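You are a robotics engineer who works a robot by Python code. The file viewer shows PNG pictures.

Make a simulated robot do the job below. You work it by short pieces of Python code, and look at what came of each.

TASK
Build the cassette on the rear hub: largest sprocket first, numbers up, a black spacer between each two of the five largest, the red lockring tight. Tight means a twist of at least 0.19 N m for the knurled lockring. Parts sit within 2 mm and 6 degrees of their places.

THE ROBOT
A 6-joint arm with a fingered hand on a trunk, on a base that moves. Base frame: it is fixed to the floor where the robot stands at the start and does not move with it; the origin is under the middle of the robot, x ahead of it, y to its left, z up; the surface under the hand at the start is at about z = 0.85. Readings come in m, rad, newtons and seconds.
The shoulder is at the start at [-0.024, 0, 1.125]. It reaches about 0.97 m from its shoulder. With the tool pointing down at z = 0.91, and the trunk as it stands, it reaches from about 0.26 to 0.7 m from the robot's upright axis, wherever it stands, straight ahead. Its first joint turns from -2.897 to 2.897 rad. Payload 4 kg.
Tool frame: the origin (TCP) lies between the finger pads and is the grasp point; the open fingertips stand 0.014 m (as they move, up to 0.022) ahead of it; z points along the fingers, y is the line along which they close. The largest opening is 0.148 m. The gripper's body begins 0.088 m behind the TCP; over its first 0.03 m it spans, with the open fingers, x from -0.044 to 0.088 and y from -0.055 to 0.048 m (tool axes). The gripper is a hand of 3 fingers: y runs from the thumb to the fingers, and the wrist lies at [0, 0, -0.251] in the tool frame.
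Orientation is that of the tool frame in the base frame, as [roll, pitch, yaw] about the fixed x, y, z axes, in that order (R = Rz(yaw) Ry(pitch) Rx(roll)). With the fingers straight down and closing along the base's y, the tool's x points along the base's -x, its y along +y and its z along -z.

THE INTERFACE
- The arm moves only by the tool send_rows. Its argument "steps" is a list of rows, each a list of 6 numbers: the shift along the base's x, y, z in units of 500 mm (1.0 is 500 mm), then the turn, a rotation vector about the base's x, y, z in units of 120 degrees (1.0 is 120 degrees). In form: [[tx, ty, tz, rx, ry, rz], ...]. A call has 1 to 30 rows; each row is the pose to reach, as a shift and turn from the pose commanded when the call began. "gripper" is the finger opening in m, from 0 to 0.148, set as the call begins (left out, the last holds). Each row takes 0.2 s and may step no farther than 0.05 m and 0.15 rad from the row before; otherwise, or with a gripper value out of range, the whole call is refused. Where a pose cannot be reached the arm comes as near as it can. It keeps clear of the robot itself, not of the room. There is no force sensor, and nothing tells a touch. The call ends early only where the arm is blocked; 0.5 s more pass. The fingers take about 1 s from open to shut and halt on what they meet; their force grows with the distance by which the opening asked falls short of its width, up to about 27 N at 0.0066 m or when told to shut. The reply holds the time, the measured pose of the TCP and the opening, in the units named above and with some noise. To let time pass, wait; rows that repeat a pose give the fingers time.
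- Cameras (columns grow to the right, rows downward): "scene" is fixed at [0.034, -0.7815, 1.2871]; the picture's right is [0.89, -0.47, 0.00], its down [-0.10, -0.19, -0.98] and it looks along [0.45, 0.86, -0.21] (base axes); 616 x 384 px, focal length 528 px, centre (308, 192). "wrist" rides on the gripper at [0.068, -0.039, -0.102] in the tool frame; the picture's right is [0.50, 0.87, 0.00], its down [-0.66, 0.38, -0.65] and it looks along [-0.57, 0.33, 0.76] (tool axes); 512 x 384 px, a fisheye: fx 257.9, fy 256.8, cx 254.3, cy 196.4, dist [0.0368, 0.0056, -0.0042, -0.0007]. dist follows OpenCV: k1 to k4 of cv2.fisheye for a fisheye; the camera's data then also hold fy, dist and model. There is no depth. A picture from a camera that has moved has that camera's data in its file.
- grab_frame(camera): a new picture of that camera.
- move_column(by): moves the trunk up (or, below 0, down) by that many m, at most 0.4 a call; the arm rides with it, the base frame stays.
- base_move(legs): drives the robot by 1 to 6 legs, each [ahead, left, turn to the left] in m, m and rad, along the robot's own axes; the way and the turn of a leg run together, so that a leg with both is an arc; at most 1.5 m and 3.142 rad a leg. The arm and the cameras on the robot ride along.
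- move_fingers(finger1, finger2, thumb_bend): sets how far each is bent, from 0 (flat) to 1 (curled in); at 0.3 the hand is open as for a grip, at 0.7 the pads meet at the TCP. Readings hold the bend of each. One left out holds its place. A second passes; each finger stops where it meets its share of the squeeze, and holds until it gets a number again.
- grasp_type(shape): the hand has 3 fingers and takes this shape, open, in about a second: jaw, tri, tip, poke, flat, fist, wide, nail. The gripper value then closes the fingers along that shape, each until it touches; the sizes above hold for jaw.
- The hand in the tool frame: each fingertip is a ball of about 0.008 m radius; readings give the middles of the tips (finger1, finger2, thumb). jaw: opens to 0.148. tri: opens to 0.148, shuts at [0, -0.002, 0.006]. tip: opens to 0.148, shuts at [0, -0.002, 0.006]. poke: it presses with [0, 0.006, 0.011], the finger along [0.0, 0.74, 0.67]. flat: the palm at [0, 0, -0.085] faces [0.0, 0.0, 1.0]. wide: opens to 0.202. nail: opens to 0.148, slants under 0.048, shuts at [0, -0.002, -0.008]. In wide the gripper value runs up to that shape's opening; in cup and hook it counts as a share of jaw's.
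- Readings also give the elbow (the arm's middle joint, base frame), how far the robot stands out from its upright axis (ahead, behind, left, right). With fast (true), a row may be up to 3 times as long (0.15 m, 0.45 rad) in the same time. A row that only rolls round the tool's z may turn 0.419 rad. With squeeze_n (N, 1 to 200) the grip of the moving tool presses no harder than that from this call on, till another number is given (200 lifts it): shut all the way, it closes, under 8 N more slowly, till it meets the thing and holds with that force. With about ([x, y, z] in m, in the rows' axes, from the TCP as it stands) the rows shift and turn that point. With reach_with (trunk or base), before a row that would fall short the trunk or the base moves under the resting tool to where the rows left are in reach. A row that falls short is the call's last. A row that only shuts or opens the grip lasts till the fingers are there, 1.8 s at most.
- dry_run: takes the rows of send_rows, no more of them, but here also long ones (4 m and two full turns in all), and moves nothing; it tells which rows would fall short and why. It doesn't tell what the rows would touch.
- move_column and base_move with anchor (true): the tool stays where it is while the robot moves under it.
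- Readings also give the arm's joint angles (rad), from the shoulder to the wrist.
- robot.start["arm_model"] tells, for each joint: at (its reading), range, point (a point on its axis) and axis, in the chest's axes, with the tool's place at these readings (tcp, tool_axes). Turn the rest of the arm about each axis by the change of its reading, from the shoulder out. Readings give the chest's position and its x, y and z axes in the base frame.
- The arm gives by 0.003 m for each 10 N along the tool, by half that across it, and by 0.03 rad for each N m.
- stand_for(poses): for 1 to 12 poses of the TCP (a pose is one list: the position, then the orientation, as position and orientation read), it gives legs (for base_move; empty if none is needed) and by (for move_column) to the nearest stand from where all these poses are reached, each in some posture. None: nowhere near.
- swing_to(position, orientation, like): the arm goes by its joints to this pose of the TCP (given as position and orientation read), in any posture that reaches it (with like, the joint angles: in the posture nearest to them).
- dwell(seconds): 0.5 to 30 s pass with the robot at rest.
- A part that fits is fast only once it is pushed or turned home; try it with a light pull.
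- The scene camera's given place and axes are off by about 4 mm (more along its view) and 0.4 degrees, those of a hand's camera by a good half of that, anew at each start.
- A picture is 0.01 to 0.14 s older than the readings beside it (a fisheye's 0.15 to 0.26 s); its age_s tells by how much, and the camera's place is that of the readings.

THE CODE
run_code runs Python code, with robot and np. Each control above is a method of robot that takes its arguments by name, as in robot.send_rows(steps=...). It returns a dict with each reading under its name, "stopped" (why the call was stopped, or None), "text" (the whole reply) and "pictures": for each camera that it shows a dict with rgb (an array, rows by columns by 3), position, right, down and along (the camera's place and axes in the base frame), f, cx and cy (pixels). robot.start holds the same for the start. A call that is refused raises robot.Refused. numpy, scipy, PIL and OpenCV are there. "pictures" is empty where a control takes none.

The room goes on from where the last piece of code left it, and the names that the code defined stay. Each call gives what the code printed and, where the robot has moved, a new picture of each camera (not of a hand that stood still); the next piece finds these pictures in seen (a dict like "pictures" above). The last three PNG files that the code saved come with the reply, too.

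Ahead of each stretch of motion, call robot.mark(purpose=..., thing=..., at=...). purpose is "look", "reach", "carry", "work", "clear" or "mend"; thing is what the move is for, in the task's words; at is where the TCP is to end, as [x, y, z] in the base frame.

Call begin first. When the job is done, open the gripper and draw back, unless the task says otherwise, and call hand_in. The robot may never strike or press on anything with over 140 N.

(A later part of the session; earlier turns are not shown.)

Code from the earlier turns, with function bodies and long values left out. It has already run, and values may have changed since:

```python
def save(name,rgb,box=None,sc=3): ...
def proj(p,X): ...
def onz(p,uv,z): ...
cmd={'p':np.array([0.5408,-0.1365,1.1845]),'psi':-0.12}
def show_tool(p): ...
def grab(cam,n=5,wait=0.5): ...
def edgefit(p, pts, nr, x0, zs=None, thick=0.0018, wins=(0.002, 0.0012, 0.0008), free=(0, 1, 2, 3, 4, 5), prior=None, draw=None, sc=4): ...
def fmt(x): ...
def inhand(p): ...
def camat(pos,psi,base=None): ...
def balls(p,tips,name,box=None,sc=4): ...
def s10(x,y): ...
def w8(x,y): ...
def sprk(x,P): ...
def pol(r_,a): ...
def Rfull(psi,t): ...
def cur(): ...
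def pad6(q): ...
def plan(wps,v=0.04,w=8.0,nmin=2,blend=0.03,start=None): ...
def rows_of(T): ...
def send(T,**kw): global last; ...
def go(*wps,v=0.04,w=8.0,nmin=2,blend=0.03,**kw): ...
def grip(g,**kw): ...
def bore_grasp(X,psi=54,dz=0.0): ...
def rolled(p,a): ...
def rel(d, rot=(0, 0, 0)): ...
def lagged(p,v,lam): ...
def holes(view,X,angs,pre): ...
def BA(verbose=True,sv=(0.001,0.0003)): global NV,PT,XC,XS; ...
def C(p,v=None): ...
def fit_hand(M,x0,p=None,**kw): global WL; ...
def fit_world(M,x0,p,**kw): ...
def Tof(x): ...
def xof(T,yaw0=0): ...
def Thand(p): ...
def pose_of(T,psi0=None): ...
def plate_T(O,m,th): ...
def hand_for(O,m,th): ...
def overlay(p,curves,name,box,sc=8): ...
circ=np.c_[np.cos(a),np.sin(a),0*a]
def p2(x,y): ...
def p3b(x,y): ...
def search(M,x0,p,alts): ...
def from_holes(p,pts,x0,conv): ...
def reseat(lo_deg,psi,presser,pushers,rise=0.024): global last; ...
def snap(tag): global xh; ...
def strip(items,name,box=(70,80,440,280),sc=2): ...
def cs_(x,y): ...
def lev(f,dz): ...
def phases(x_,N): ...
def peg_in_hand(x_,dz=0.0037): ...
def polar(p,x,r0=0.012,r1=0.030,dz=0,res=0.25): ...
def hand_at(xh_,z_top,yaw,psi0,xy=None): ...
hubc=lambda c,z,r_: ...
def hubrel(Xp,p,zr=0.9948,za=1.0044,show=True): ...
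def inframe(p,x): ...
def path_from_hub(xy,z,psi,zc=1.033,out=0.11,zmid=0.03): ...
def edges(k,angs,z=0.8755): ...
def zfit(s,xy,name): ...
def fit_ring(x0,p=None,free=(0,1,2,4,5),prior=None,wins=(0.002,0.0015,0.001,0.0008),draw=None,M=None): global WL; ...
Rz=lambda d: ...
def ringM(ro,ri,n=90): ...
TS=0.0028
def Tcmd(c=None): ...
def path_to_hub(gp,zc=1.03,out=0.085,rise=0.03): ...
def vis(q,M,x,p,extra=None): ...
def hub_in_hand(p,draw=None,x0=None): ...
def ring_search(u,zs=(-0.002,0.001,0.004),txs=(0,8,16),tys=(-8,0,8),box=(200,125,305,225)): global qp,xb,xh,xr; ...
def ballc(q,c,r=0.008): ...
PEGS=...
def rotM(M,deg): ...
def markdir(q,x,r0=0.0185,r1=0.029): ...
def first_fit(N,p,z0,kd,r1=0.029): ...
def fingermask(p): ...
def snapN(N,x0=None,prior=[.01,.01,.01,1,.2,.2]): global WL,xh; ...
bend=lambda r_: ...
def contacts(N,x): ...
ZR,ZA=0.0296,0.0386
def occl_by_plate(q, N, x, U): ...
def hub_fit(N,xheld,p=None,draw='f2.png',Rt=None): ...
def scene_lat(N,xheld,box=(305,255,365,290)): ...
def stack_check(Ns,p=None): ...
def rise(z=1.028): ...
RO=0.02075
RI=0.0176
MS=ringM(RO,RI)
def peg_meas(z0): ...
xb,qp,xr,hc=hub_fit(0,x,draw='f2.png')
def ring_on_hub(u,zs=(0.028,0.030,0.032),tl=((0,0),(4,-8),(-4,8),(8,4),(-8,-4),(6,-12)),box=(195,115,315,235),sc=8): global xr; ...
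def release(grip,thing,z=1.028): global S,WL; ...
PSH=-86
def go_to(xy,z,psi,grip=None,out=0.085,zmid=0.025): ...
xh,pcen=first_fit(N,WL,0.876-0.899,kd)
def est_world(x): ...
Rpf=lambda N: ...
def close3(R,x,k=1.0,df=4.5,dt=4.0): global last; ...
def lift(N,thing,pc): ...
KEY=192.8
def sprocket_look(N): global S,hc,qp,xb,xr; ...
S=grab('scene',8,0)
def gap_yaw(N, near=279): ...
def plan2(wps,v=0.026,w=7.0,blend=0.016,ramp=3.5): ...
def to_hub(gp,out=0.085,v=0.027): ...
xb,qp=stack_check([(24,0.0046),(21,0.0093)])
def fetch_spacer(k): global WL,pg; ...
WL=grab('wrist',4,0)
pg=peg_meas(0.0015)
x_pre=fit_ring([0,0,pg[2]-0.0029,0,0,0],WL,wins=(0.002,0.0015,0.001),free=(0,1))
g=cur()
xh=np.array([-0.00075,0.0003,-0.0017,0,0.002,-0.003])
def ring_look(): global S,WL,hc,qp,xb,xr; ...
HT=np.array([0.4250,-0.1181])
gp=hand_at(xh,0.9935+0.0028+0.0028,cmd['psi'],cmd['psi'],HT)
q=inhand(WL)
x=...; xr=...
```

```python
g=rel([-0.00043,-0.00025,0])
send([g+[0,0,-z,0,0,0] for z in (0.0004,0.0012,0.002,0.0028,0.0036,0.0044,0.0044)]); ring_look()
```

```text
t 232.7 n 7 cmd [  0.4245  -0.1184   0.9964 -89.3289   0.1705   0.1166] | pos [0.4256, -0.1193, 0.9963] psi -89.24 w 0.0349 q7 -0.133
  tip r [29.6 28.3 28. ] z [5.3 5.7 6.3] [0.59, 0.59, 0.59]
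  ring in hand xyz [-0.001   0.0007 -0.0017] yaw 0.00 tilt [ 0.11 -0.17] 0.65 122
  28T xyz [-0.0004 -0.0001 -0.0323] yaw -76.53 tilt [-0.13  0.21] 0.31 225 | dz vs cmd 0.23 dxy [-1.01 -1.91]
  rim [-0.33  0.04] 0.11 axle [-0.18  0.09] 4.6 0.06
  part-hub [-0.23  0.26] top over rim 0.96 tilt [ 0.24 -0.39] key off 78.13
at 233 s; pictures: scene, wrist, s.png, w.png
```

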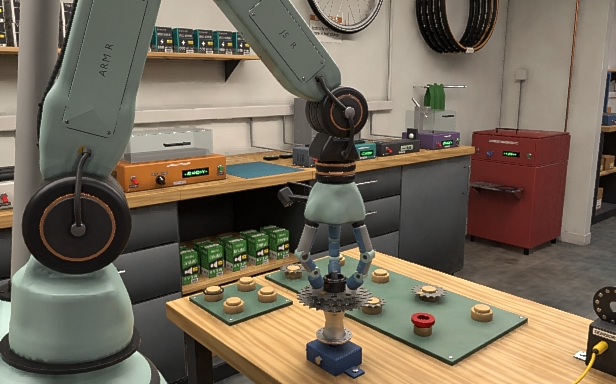

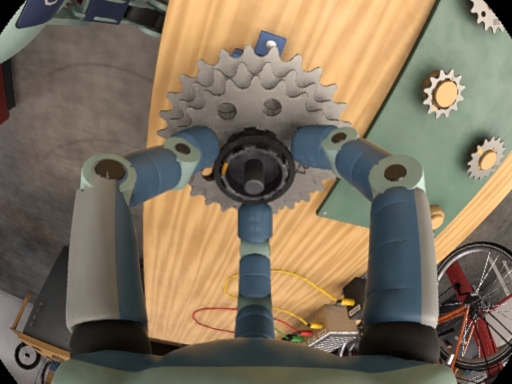

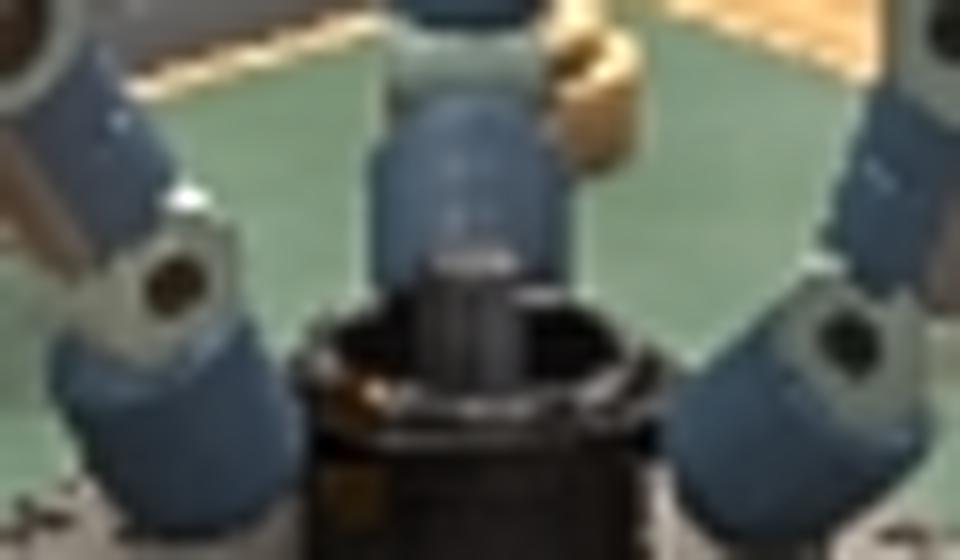

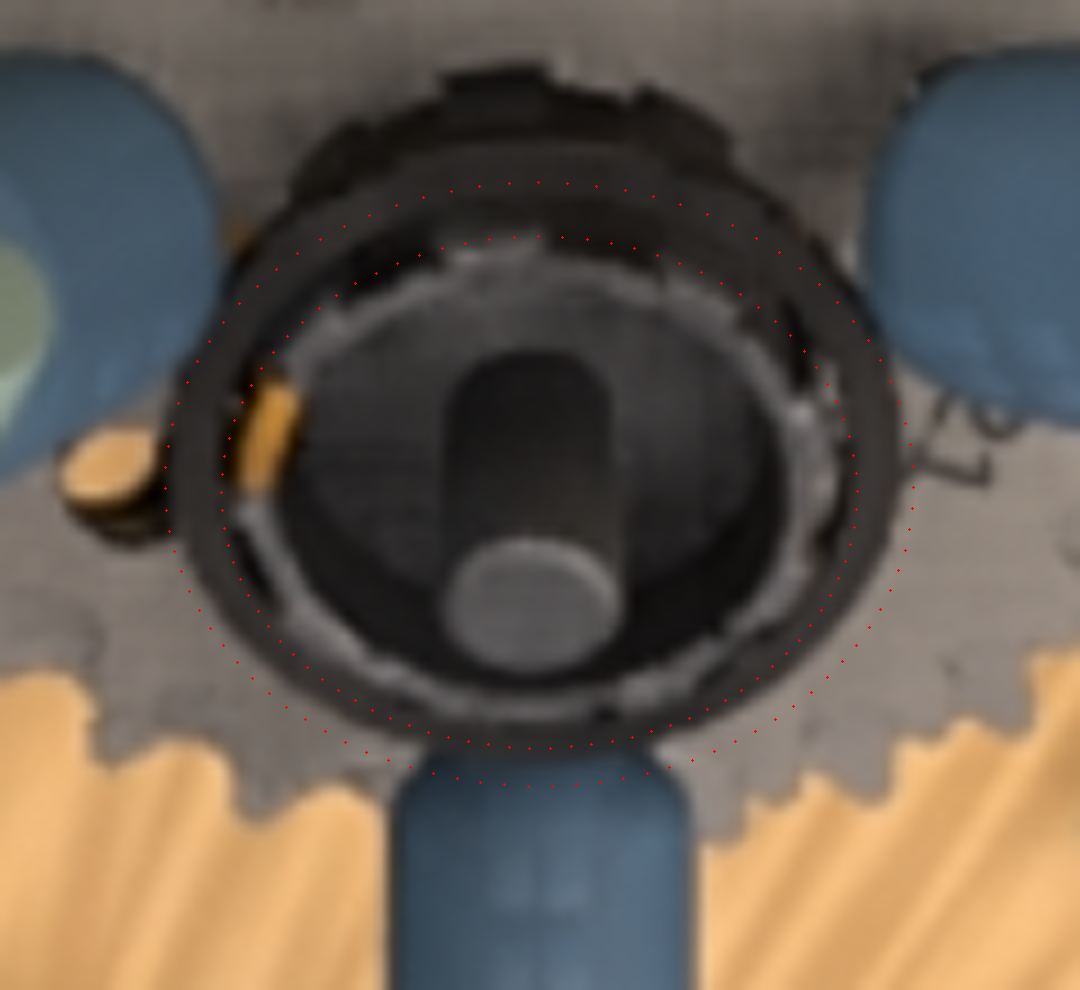

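```python
release(0.090,'black spacer')
```

```text
t 234.5 n 5 cmd [  0.4262  -0.1189   1.028  -89.3289   0.       0.    ] | pos [0.4269, -0.1193, 1.0299] psi -89.24 w 0.0906 q7 -0.131
  tip r [52.4 52.8 52.7] z [6.  6.2 6.4] [0.46, 0.46, 0.46]
at 235 s; pictures: scene, wrist, w.png, s.png
```

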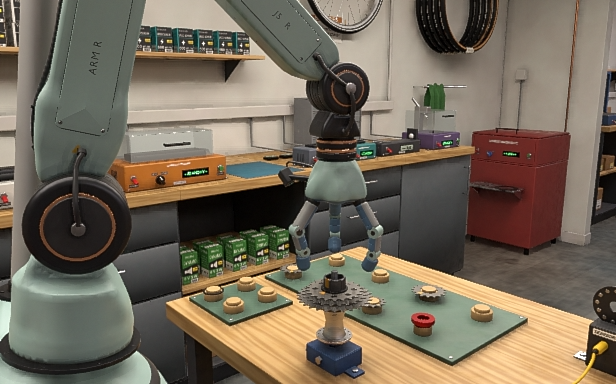

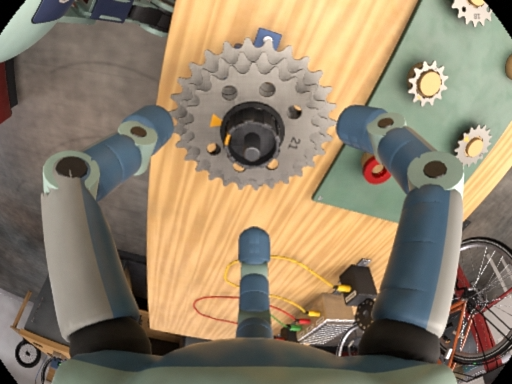

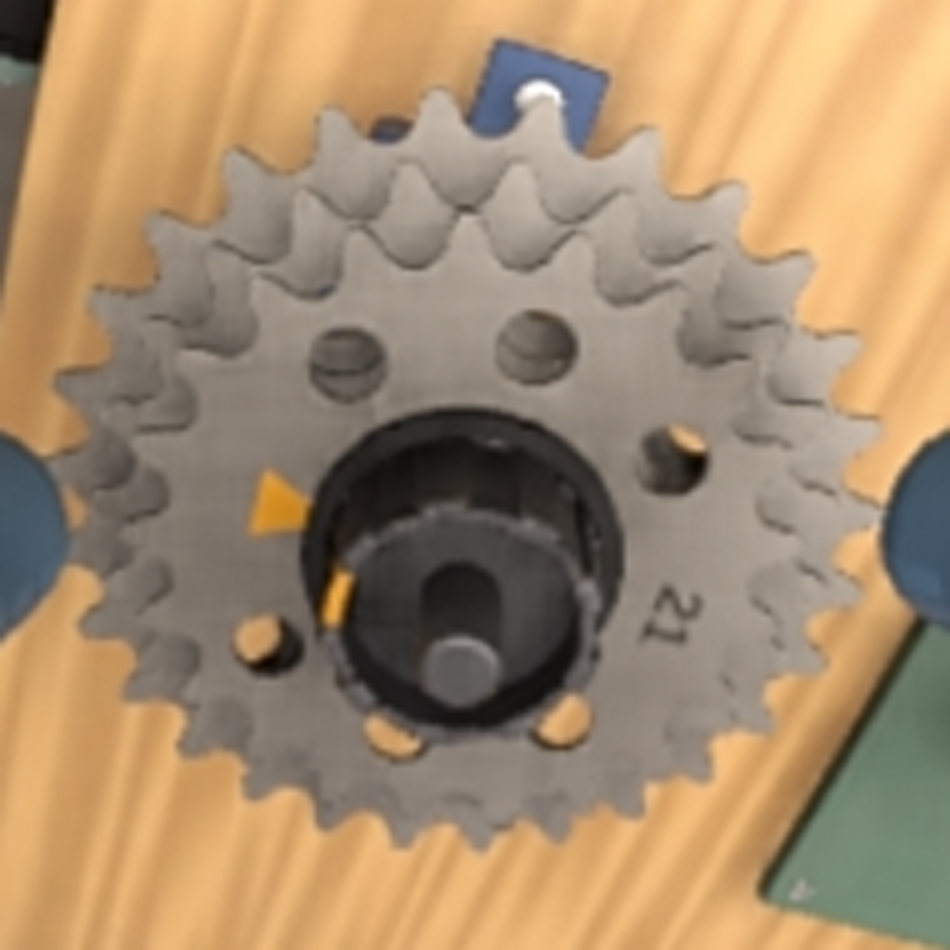

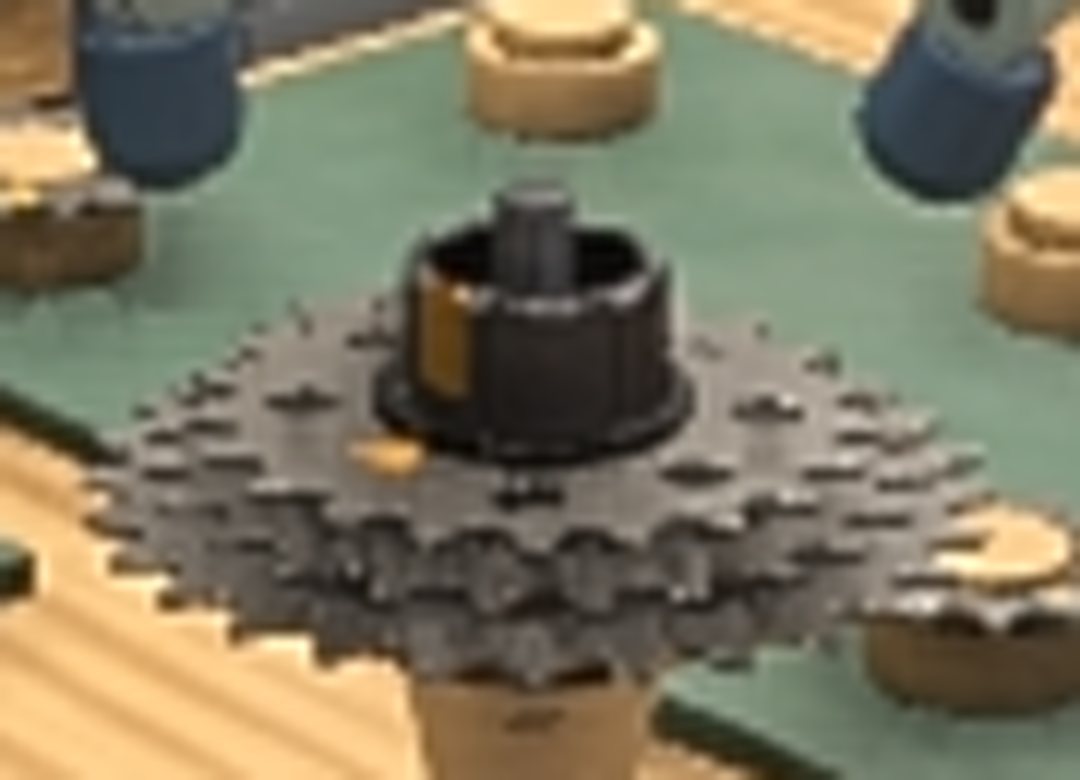

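```python
def fetch_sprocket(N,my0=284,zg=0.8788,zt=0.8765,r1=0.029,grip=None):
    global WL,xh,pcen,x_pre
    px,py,kd=PEGS[N]
    robot.mark(purpose='reach',thing='%dT sprocket'%N,at=[px,py,zg])
    go_to((px,py),0.900,kd-my0,grip,out=0.11)
    WL=grab('wrist',4,0); save('w.png',WL['rgb'],None,2)
    xh,pcen=first_fit(N,WL,zt-0.900,kd,r1)
    print('  world',est_world(xh).round(4))
def descend(N,zg=0.8788,my=None):
    global x_pre
    my=gap_yaw(N,282) if my is None else my; w=est_world(xh); ps=cmd['psi']+np.degrees(xh[3])-my
    g=np.r_[w[:2],zg,ps,0,0]; c=cur()
    send([np.r_[g[:2],zg+dz,c[3]+(ps-c[3])*f,0,0] for dz,f in ((0.014,.5),(0.007,.9),(0.0025,1),(0,1),(0,1),(0,1))],squeeze_n=4)
    snapN(N,[0,0,w[2]-zg,np.radians(my),0,0]); x_pre=xh.copy(); contacts(N,xh)
N=18; fetch_sprocket(N,r1=0.026); print(gap_yaw(N,282))
```

```text
t 237.0 n 12 cmd [   0.551     0.1146    0.9    -144.        0.        0.    ] | pos [0.5515, 0.1136, 0.9014] psi -143.73 w 0.0906 q7 1.396
  tip r [52.4 52.8 52.7] z [6.  6.2 6.4] [0.46, 0.46, 0.46]
18 xyz [-0.0006  0.0004 -0.0245] yaw 281.53 tilt [-0.42  0.5 ] 0.18 198 mark world 137.53 phase 14.03 peg [-0.99  0.64] 13.82
  world [0.5522 0.1141 0.8762]
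284.0313181954542
at 237 s; pictures: scene, wrist, w.png, p.png
```

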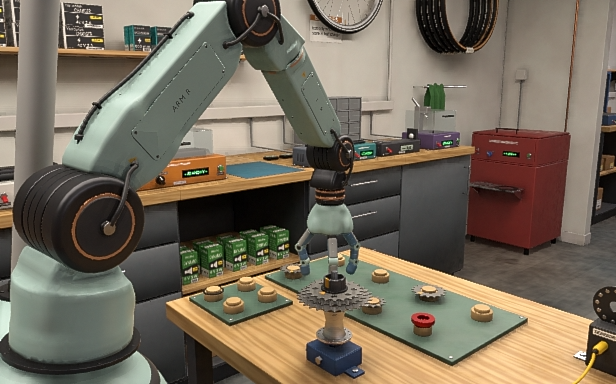

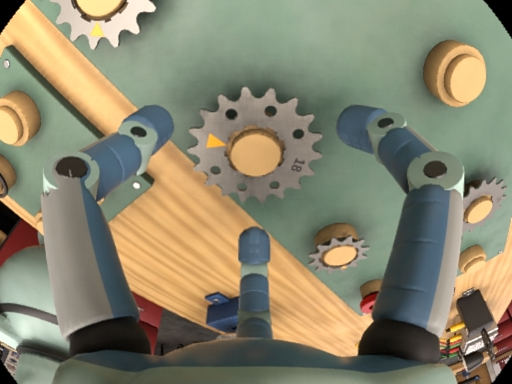

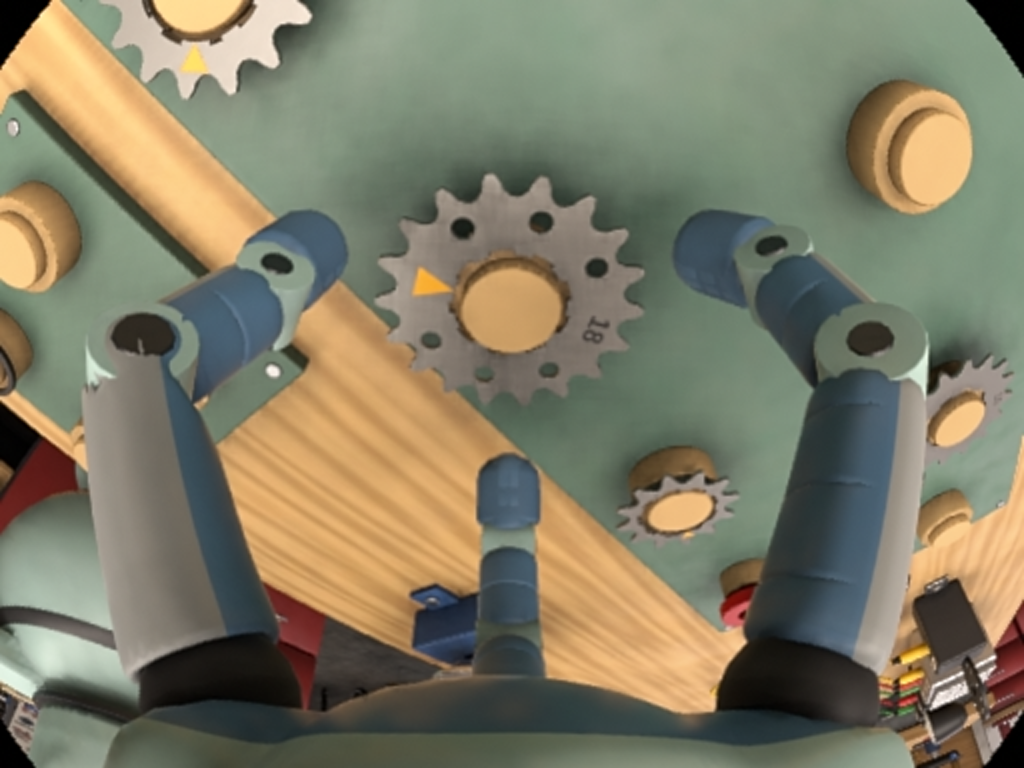

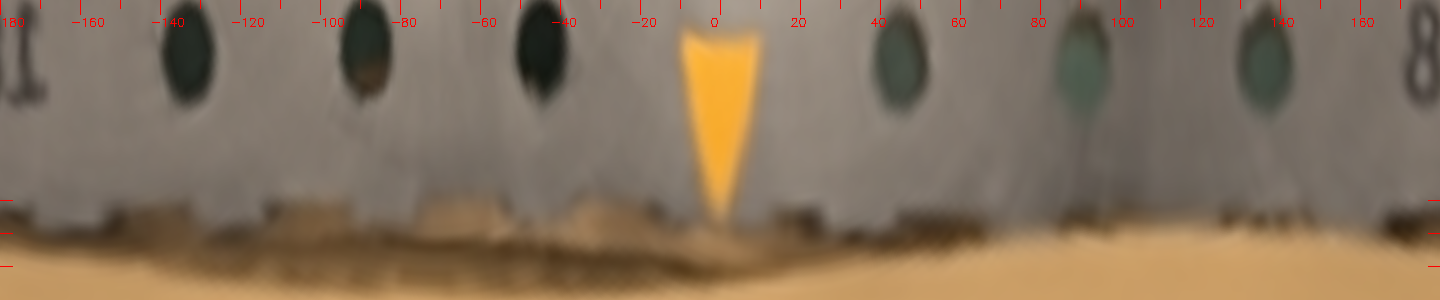

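```python
descend(18,0.8788)
```

```text
t 238.3 n 6 cmd [   0.5522    0.1141    0.8788 -146.499     0.        0.    ] | pos [0.5531, 0.1158, 0.88] psi -146.2 w 0.0906 q7 1.436
  tip r [52.4 52.8 52.7] z [6.  6.2 6.4] [0.46, 0.46, 0.46]
  in hand xyz [ 0.0006 -0.0018 -0.0029] yaw 283.88 tilt [-0.14  0.33] 0.17 198
  r-Rp [17.2 16.7 14.3] depth [1.5 1.2 1.9] off gap [-0.01  0.08 -0.03]
at 238 s; pictures: scene, wrist, f.png
```

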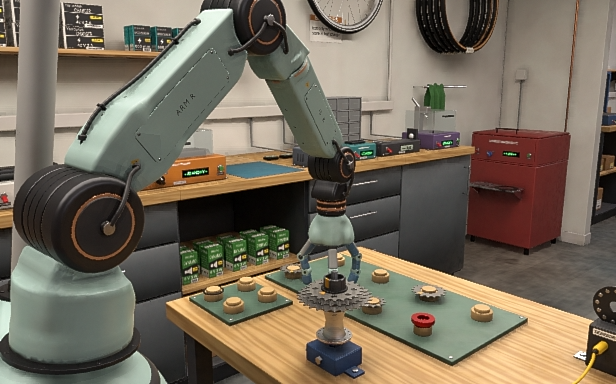

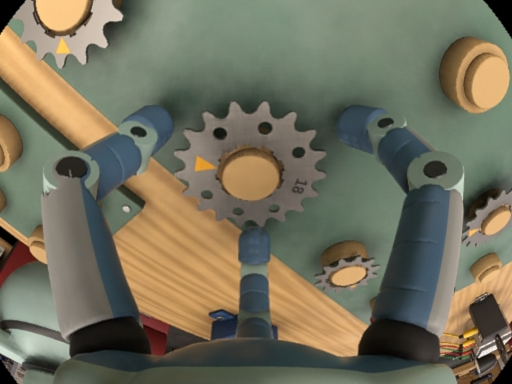

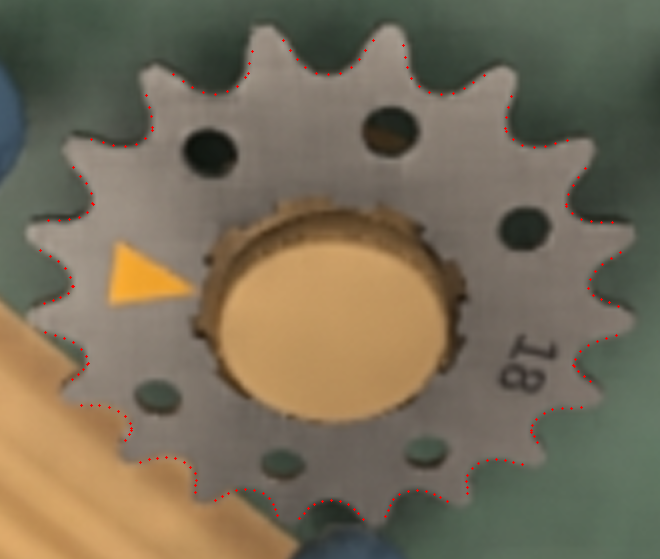

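```python
def test_lift(N,thing):
    g=cur(); robot.mark(purpose='carry',thing=thing,at=[float(HT[0]),float(HT[1]),0.998])
    send([g]+[g+[0,0,z,0,0,0] for z in (0.001,0.0025,0.004,0.005,0.005,0.005)])
    snapN(N); contacts(N,xh); return peg_meas(-0.004)
close3(Rpf(18),xh,0.8,df=5.5,dt=5.7)
snapN(18); contacts(18,xh)
pg=test_lift(18,'18T sprocket')
```

```text
t 239.6 asked [41.  41.7 43.7] tip r [45.1 44.1 46.4] [0.5, 0.5, 0.49]
  in hand xyz [-0.0004 -0.0002 -0.0028] yaw 284.36 tilt [-0.43  0.35] 0.2 187
  r-Rp [8.2 8.  9.7] depth [1.2 1.9 1.6] off gap [ 0.02 -0.04  0.  ]
t 241.1 n 7 cmd [   0.5522    0.1141    0.8838 -146.499     0.        0.    ] | pos [0.553, 0.1144, 0.8852] psi -146.2 w 0.0623 q7 1.436
  tip r [44.9 44.8 45.4] z [6.1 6.1 6.1] [0.5, 0.5, 0.5]
  in hand xyz [ 0.0001  0.0001 -0.0028] yaw 283.60 tilt [-1.36  0.05] 0.26 182
  r-Rp [8.5 8.2 8.8] depth [1.  0.9 2.6] off gap [-0.03 -0.05  0.01]
  peg in hand [ 0.66 -1.3 ] z -4.87 13.98 0.09
at 241 s; pictures: scene, wrist, f.png
```

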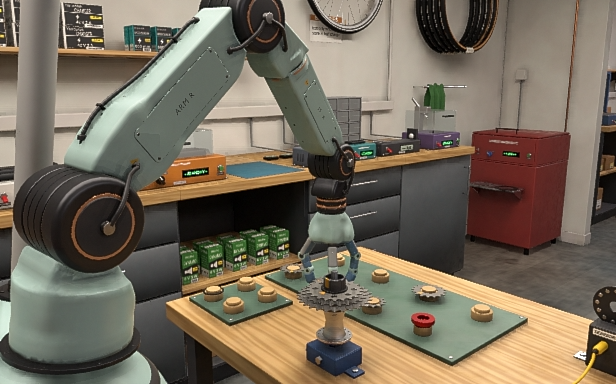

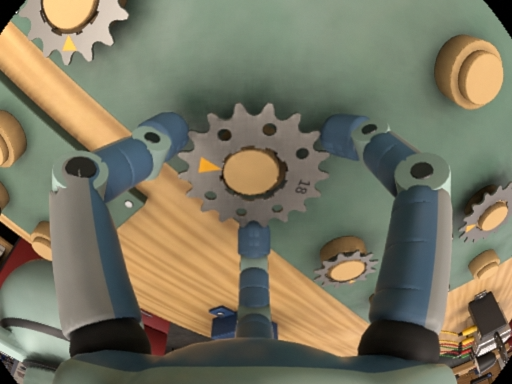

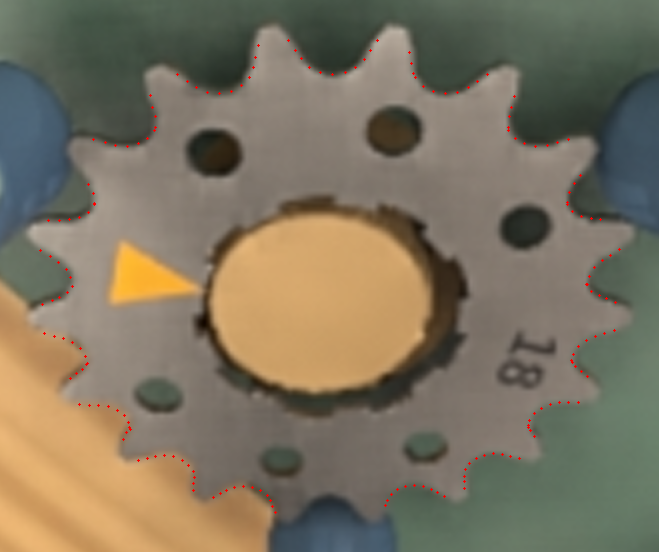

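```python
close3(Rpf(18),xh,1.0,df=5.5,dt=5.7)
snapN(18); contacts(18,xh)
```

```text
t 242.0 asked [42.  42.2 42.2] tip r [44.3 47.1 42.8] [0.5, 0.49, 0.51]
  in hand xyz [ 0.0007  0.0018 -0.0022] yaw 283.81 tilt [-2.6  0. ] 0.17 187
  r-Rp [7.7 9.1 7.8] depth [1.1 0.5 4.1] off gap [ 0.21 -0.02 -0.05]
at 242 s; pictures: scene, wrist, f.png
```

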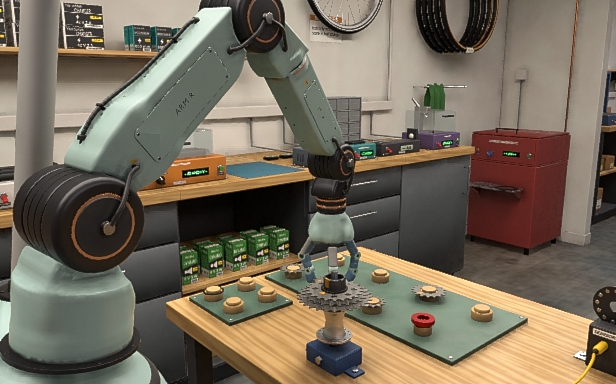

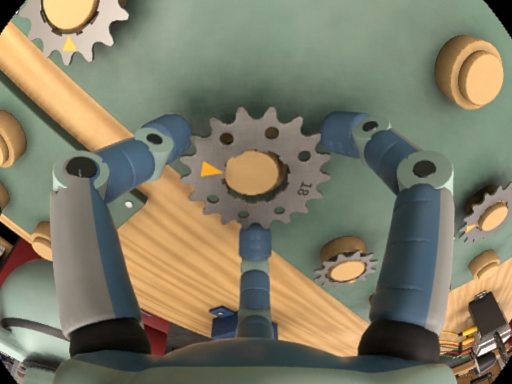

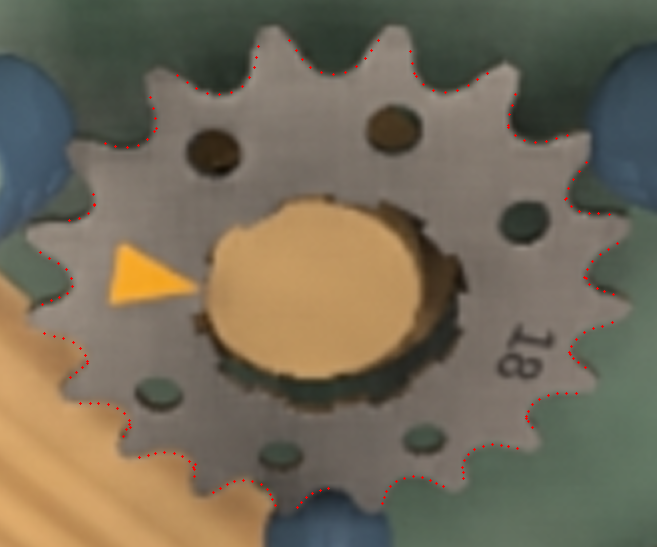

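```python
g=cur(); send([g+[0,0,z,0,0,0] for z in (0.001,0.003,0.005,0.006,0.006)]); snapN(18); contacts(18,xh)
```

```text
t 243.2 n 5 cmd [   0.5522    0.1141    0.8898 -146.499     0.        0.    ] | pos [0.5533, 0.1141, 0.8901] psi -146.2 w 0.0596 q7 1.435
  tip r [44.4 48.1 42.3] z [6.3 5.8 5.8] [0.5, 0.49, 0.51]
  in hand xyz [ 0.001   0.0024 -0.0027] yaw 284.09 tilt [-2.84  0.28] 0.21 184
  r-Rp [7.6 9.5 8. ] depth [ 1.1 -0.1  3.5] off gap [ 0.23  0.01 -0.07]
at 243 s; pictures: scene, wrist, f.png
```

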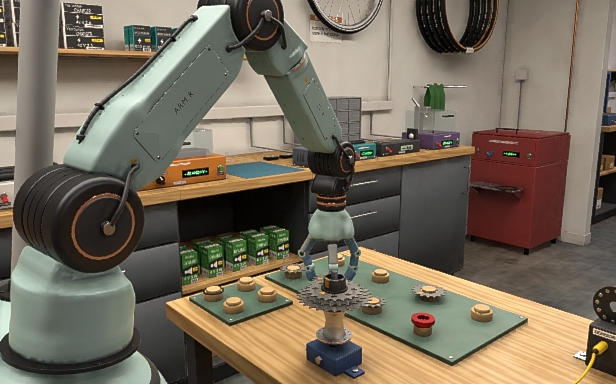

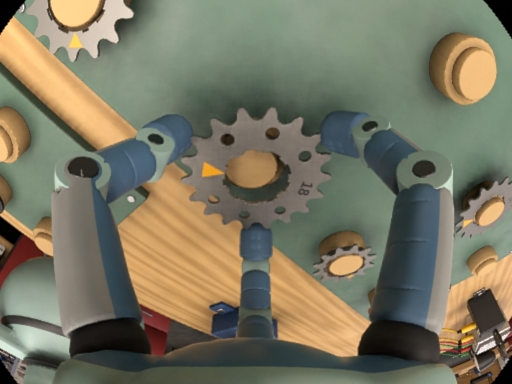

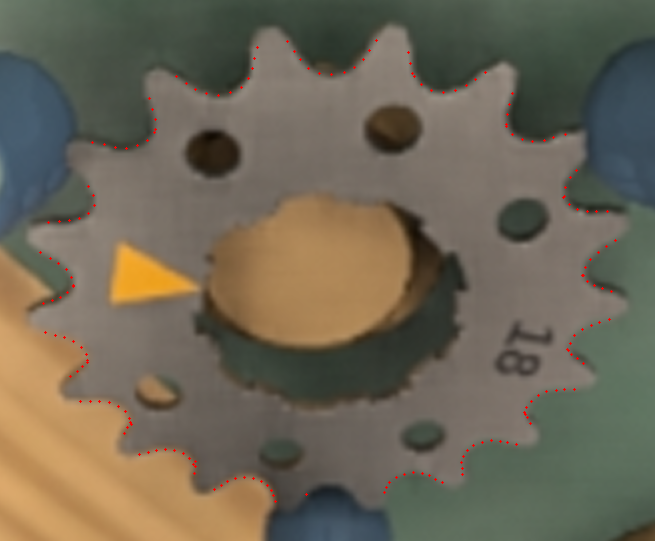

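```python
r=robot.dwell(seconds=1.0); last=r; tp=np.array(r['fingertips']); print(r['t'],(np.hypot(tp[:,0],tp[:,1])*1e3).round(1),tp[:,2],r['bend'],r['width'])
snapN(18); contacts(18,xh)
```

```text
244.2 [44.4 48.1 42.3] [0.0063 0.0058 0.0058] [0.5, 0.49, 0.51] 0.0596
  in hand xyz [ 0.001   0.0025 -0.0027] yaw 284.08 tilt [-2.89  0.28] 0.2 185
  r-Rp [7.6 9.5 8. ] depth [ 1.  -0.1  3.5] off gap [ 0.23  0.01 -0.07]
at 244 s; pictures: scene, wrist, f.png
```

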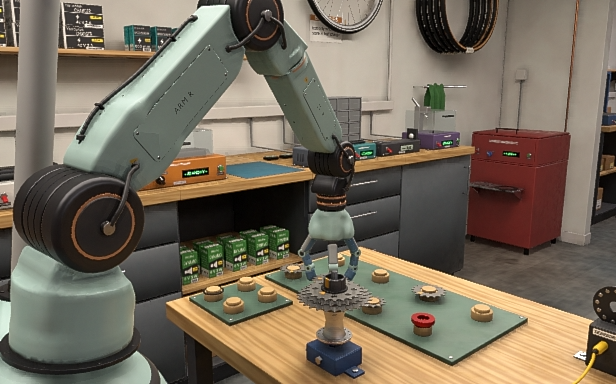

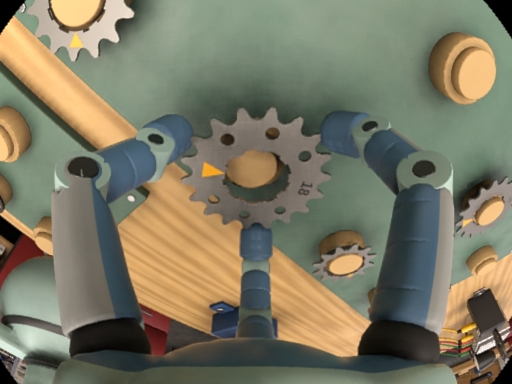

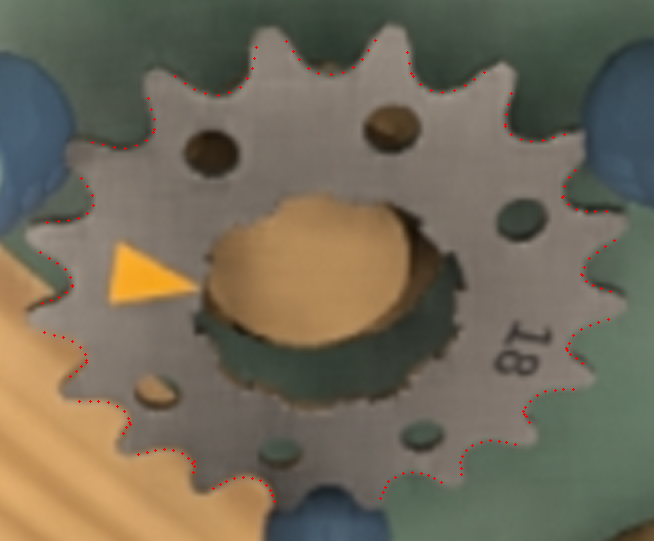

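```python
HT=np.array([0.4248,-0.1180])
gp=hand_at(xh,0.9935+0.0018+0.003,KEY,PSH,HT); print(gp)
robot.mark(purpose='carry',thing='18T sprocket',at=[float(v) for v in gp[:3]])
to_hub(gp,out=0.10,v=0.025)
sprocket_look(18)
```

```text
[  0.42223491  -0.11695389   1.00088458 -91.27704318  -0.34021518
  -2.87813368]
[[   0.5522    0.1141    0.8925 -146.499 ]
 [   0.5522    0.1141    0.9005 -146.499 ]
 [   0.5515    0.1129    0.9136 -146.1419]
 [   0.5455    0.1022    0.9271 -142.9582]
 [   0.5358    0.0849    0.9406 -137.8301]
 [   0.4432   -0.0798    1.03    -96.6098]
 [   0.4314   -0.1006    1.03    -93.6153]
 [   0.4231   -0.1153    1.0245  -91.5078]
 [   0.4222   -0.117     1.0115  -91.277 ]
 [   0.4222   -0.117     1.0035  -91.277 ]
 [   0.4222   -0.117     1.0009  -91.277 ]]
t 248.5 n 21 cmd [  0.4222  -0.117    1.0009 -91.277   -0.3402  -2.8781] | pos [0.4236, -0.1171, 1.0016] psi -91.48 w 0.0596 q7 -0.079
  tip r [44.6 48.1 42.3] z [6.9 5.8 5.8] [0.5, 0.49, 0.51]
  in hand xyz [ 0.0007  0.0025 -0.0023] yaw 284.08 tilt [-3.38  0.76] 0.29 181
  r-Rp [7.6 9.8 8. ] depth [ 2.2 -0.2  4.3] off gap [ 0.24 -0.01 -0.05]
  28T xyz [ 0.0005  0.0011 -0.036 ] yaw -74.48 tilt [-3.19  0.53] 0.28 122 | dz vs cmd 1.17 dxy [-1.26 -1.09]
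  rim [-0.38 -0.12] 0.07 axle [-0.1  -0.06] 4.6 0.08
  part-hub [ 0.15 -0.31] top over rim 4.11 tilt [-0.18  0.23] key off 0.17
at 249 s; pictures: scene, wrist, f.png, s.png, w.png
```

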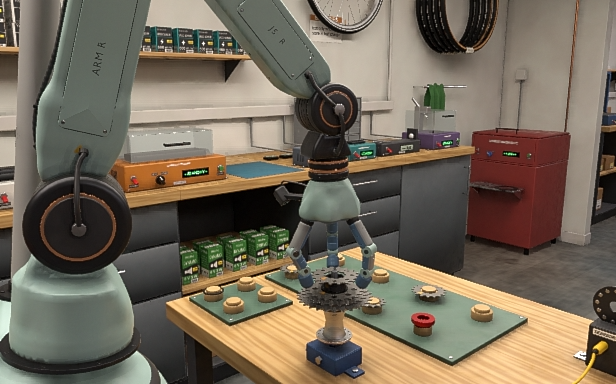

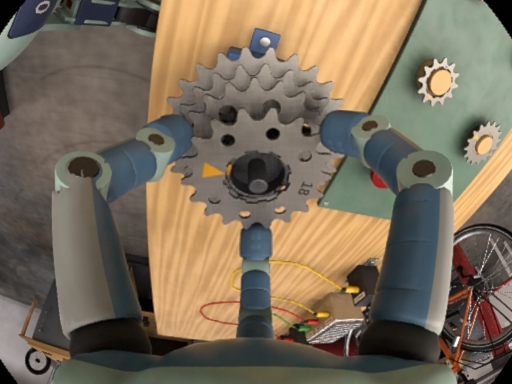

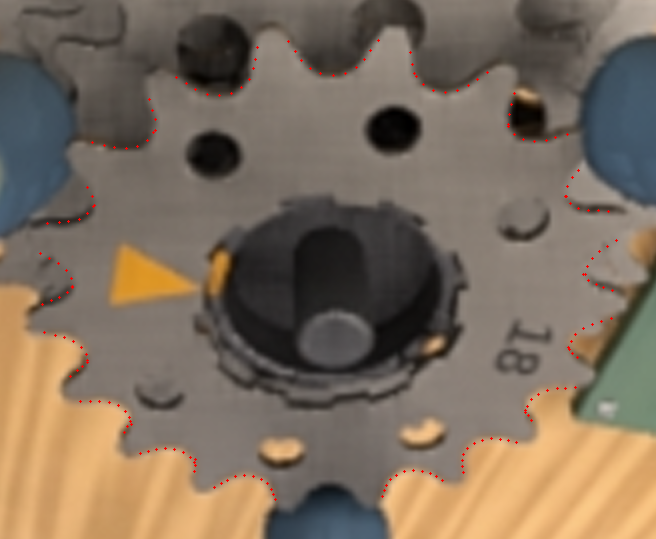

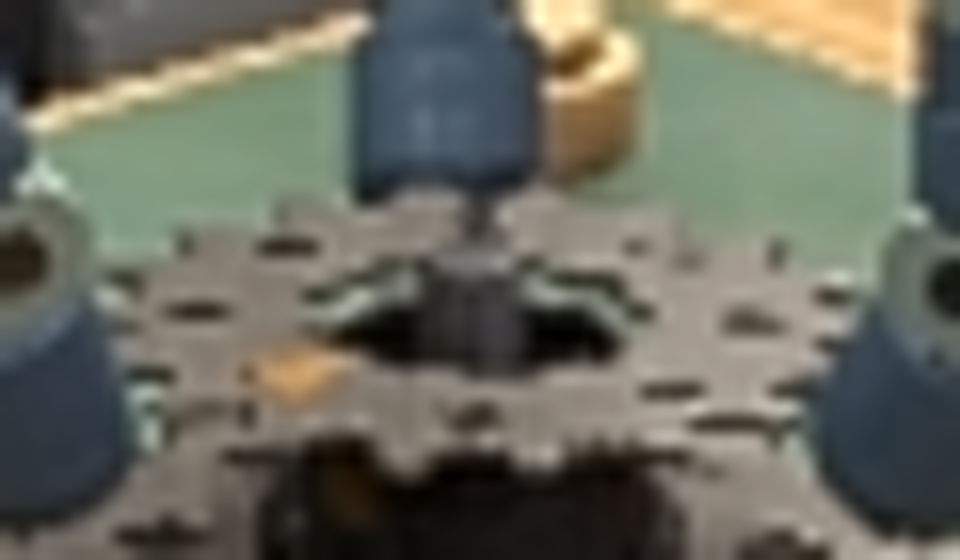

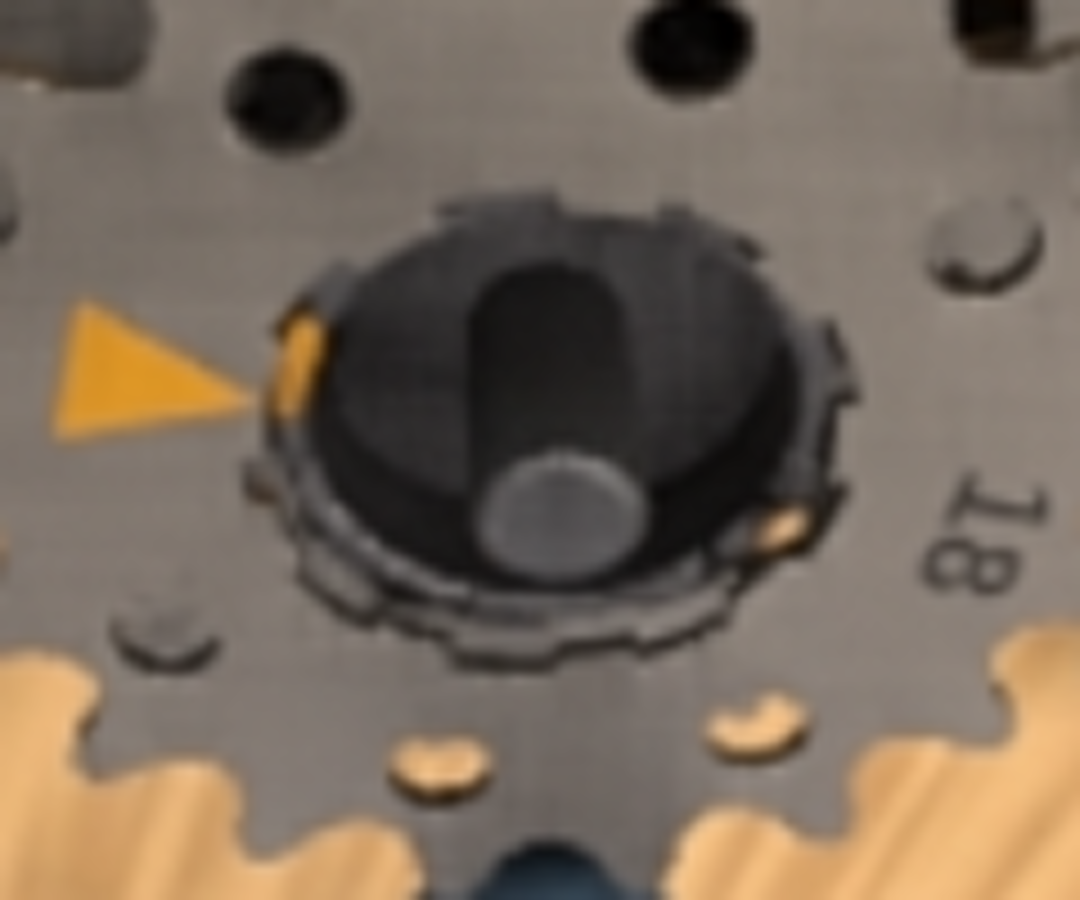

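```python
g=rel([-0.00035,0.00018,0]); g[2]=cmd['p'][2]
send([g+[0,0,-z,0,0,0] for z in (0.0005,0.0013,0.0021,0.0029,0.0037,0.0045,0.0045)]); sprocket_look(18)
```

```text
t 250.4 n 7 cmd [  0.4224  -0.1166   0.9964 -91.277   -0.3402  -2.8781] | pos [0.4241, -0.1178, 0.9966] psi -91.48 w 0.0622 q7 -0.079
  tip r [44.3 48.1 43.7] z [6.2 5.8 6.3] [0.5, 0.49, 0.5]
  in hand xyz [ 0.0001  0.0012 -0.0046] yaw 282.55 tilt [4.12 0.63] 0.24 172
  r-Rp [ 7.2 10.8  8.3] depth [ 1.7  0.7 -3.3] off gap [0.14 0.11 0.04]
  28T xyz [ 0.0004  0.0004 -0.0315] yaw -74.29 tilt [-3.25  0.73] 0.28 130 | dz vs cmd 1.14 dxy [-1.69 -1.81]
  rim [-0.14 -0.04] 0.1 axle [-0.08 -0.08] 4.61 0.08
  part-hub [-0.52 -0.67] top over rim -2.71 tilt [ 7.38 -0.1 ] key off -1.51
at 250 s; pictures: scene, wrist, f.png, s.png, w.png
```

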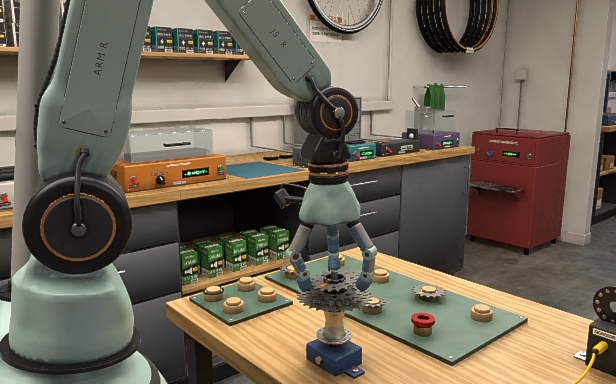

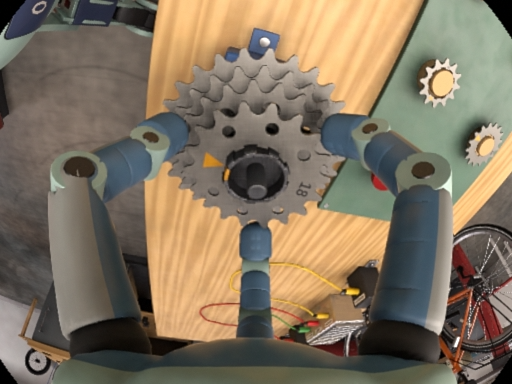

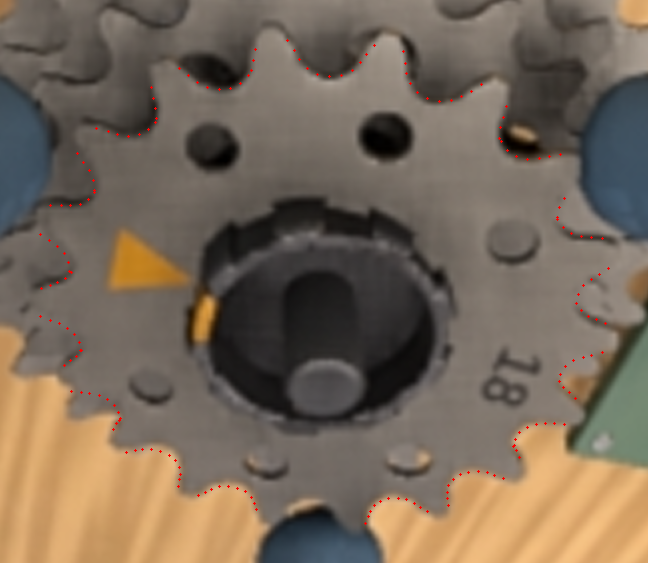

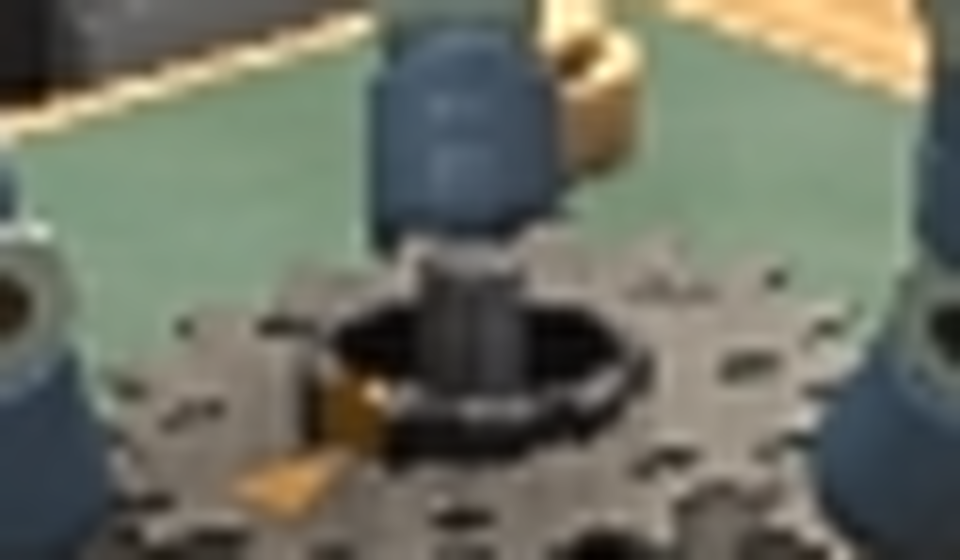

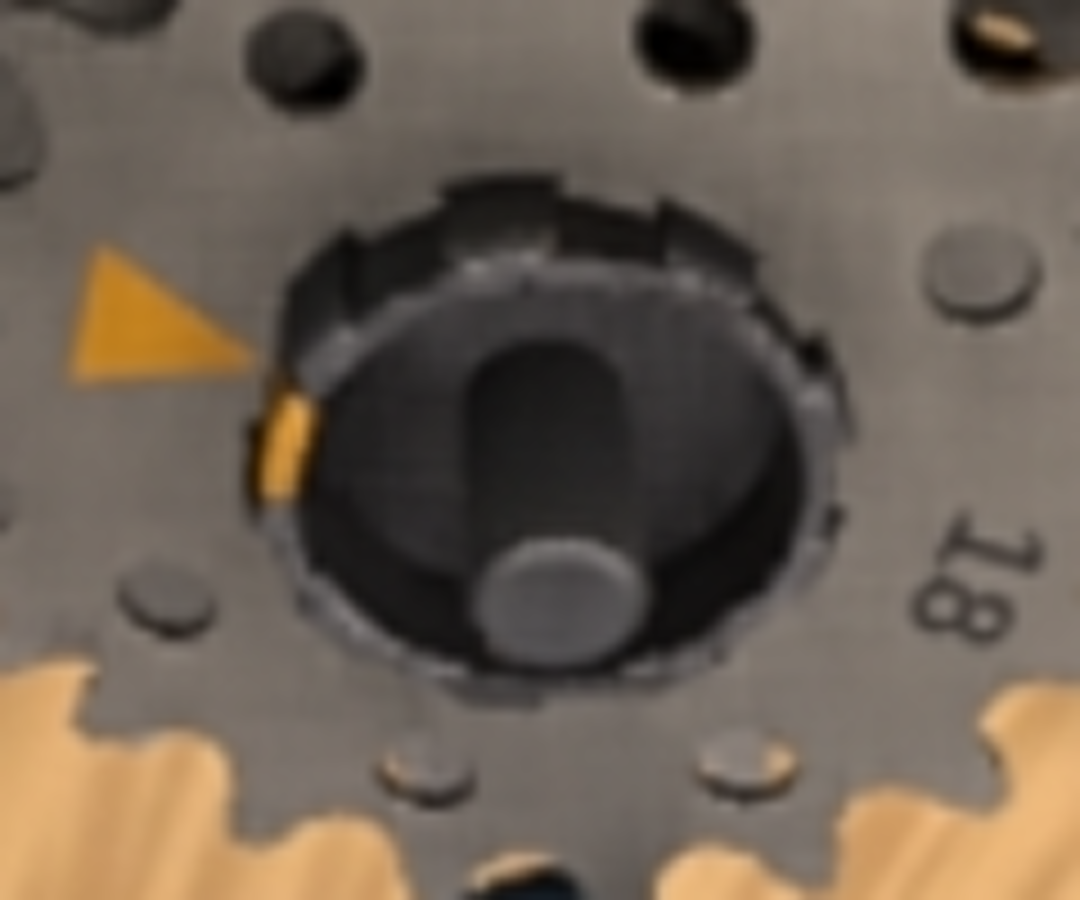

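```python
release(0.096,'18T sprocket')
xb,qp=stack_check([(21,0.0093),(18,0.014)])
```

```text
t 252.2 n 5 cmd [  0.4262  -0.1189   1.028  -91.277    0.       0.    ] | pos [0.4265, -0.1201, 1.0302] psi -90.96 w 0.095 q7 -0.101
  tip r [56.4 55.8 56.4] z [5.6 6.  5.7] [0.44, 0.44, 0.45]
  28T xyz [-0.0011 -0.0009 -0.0607] yaw -74.69 tilt [-0.08 -0.02] 0.33 285
   21 xyz [0.0004 0.0004 0.0096] yaw 283.33 tilt [-0.03  0.47] 0.2 182 key 192.05
   18 xyz [0.0005 0.0004 0.0159] yaw 282.66 tilt [-7.62  0.68] 0.34 148 key 191.38
at 252 s; pictures: scene, wrist, w.png, s.png, f.png
```

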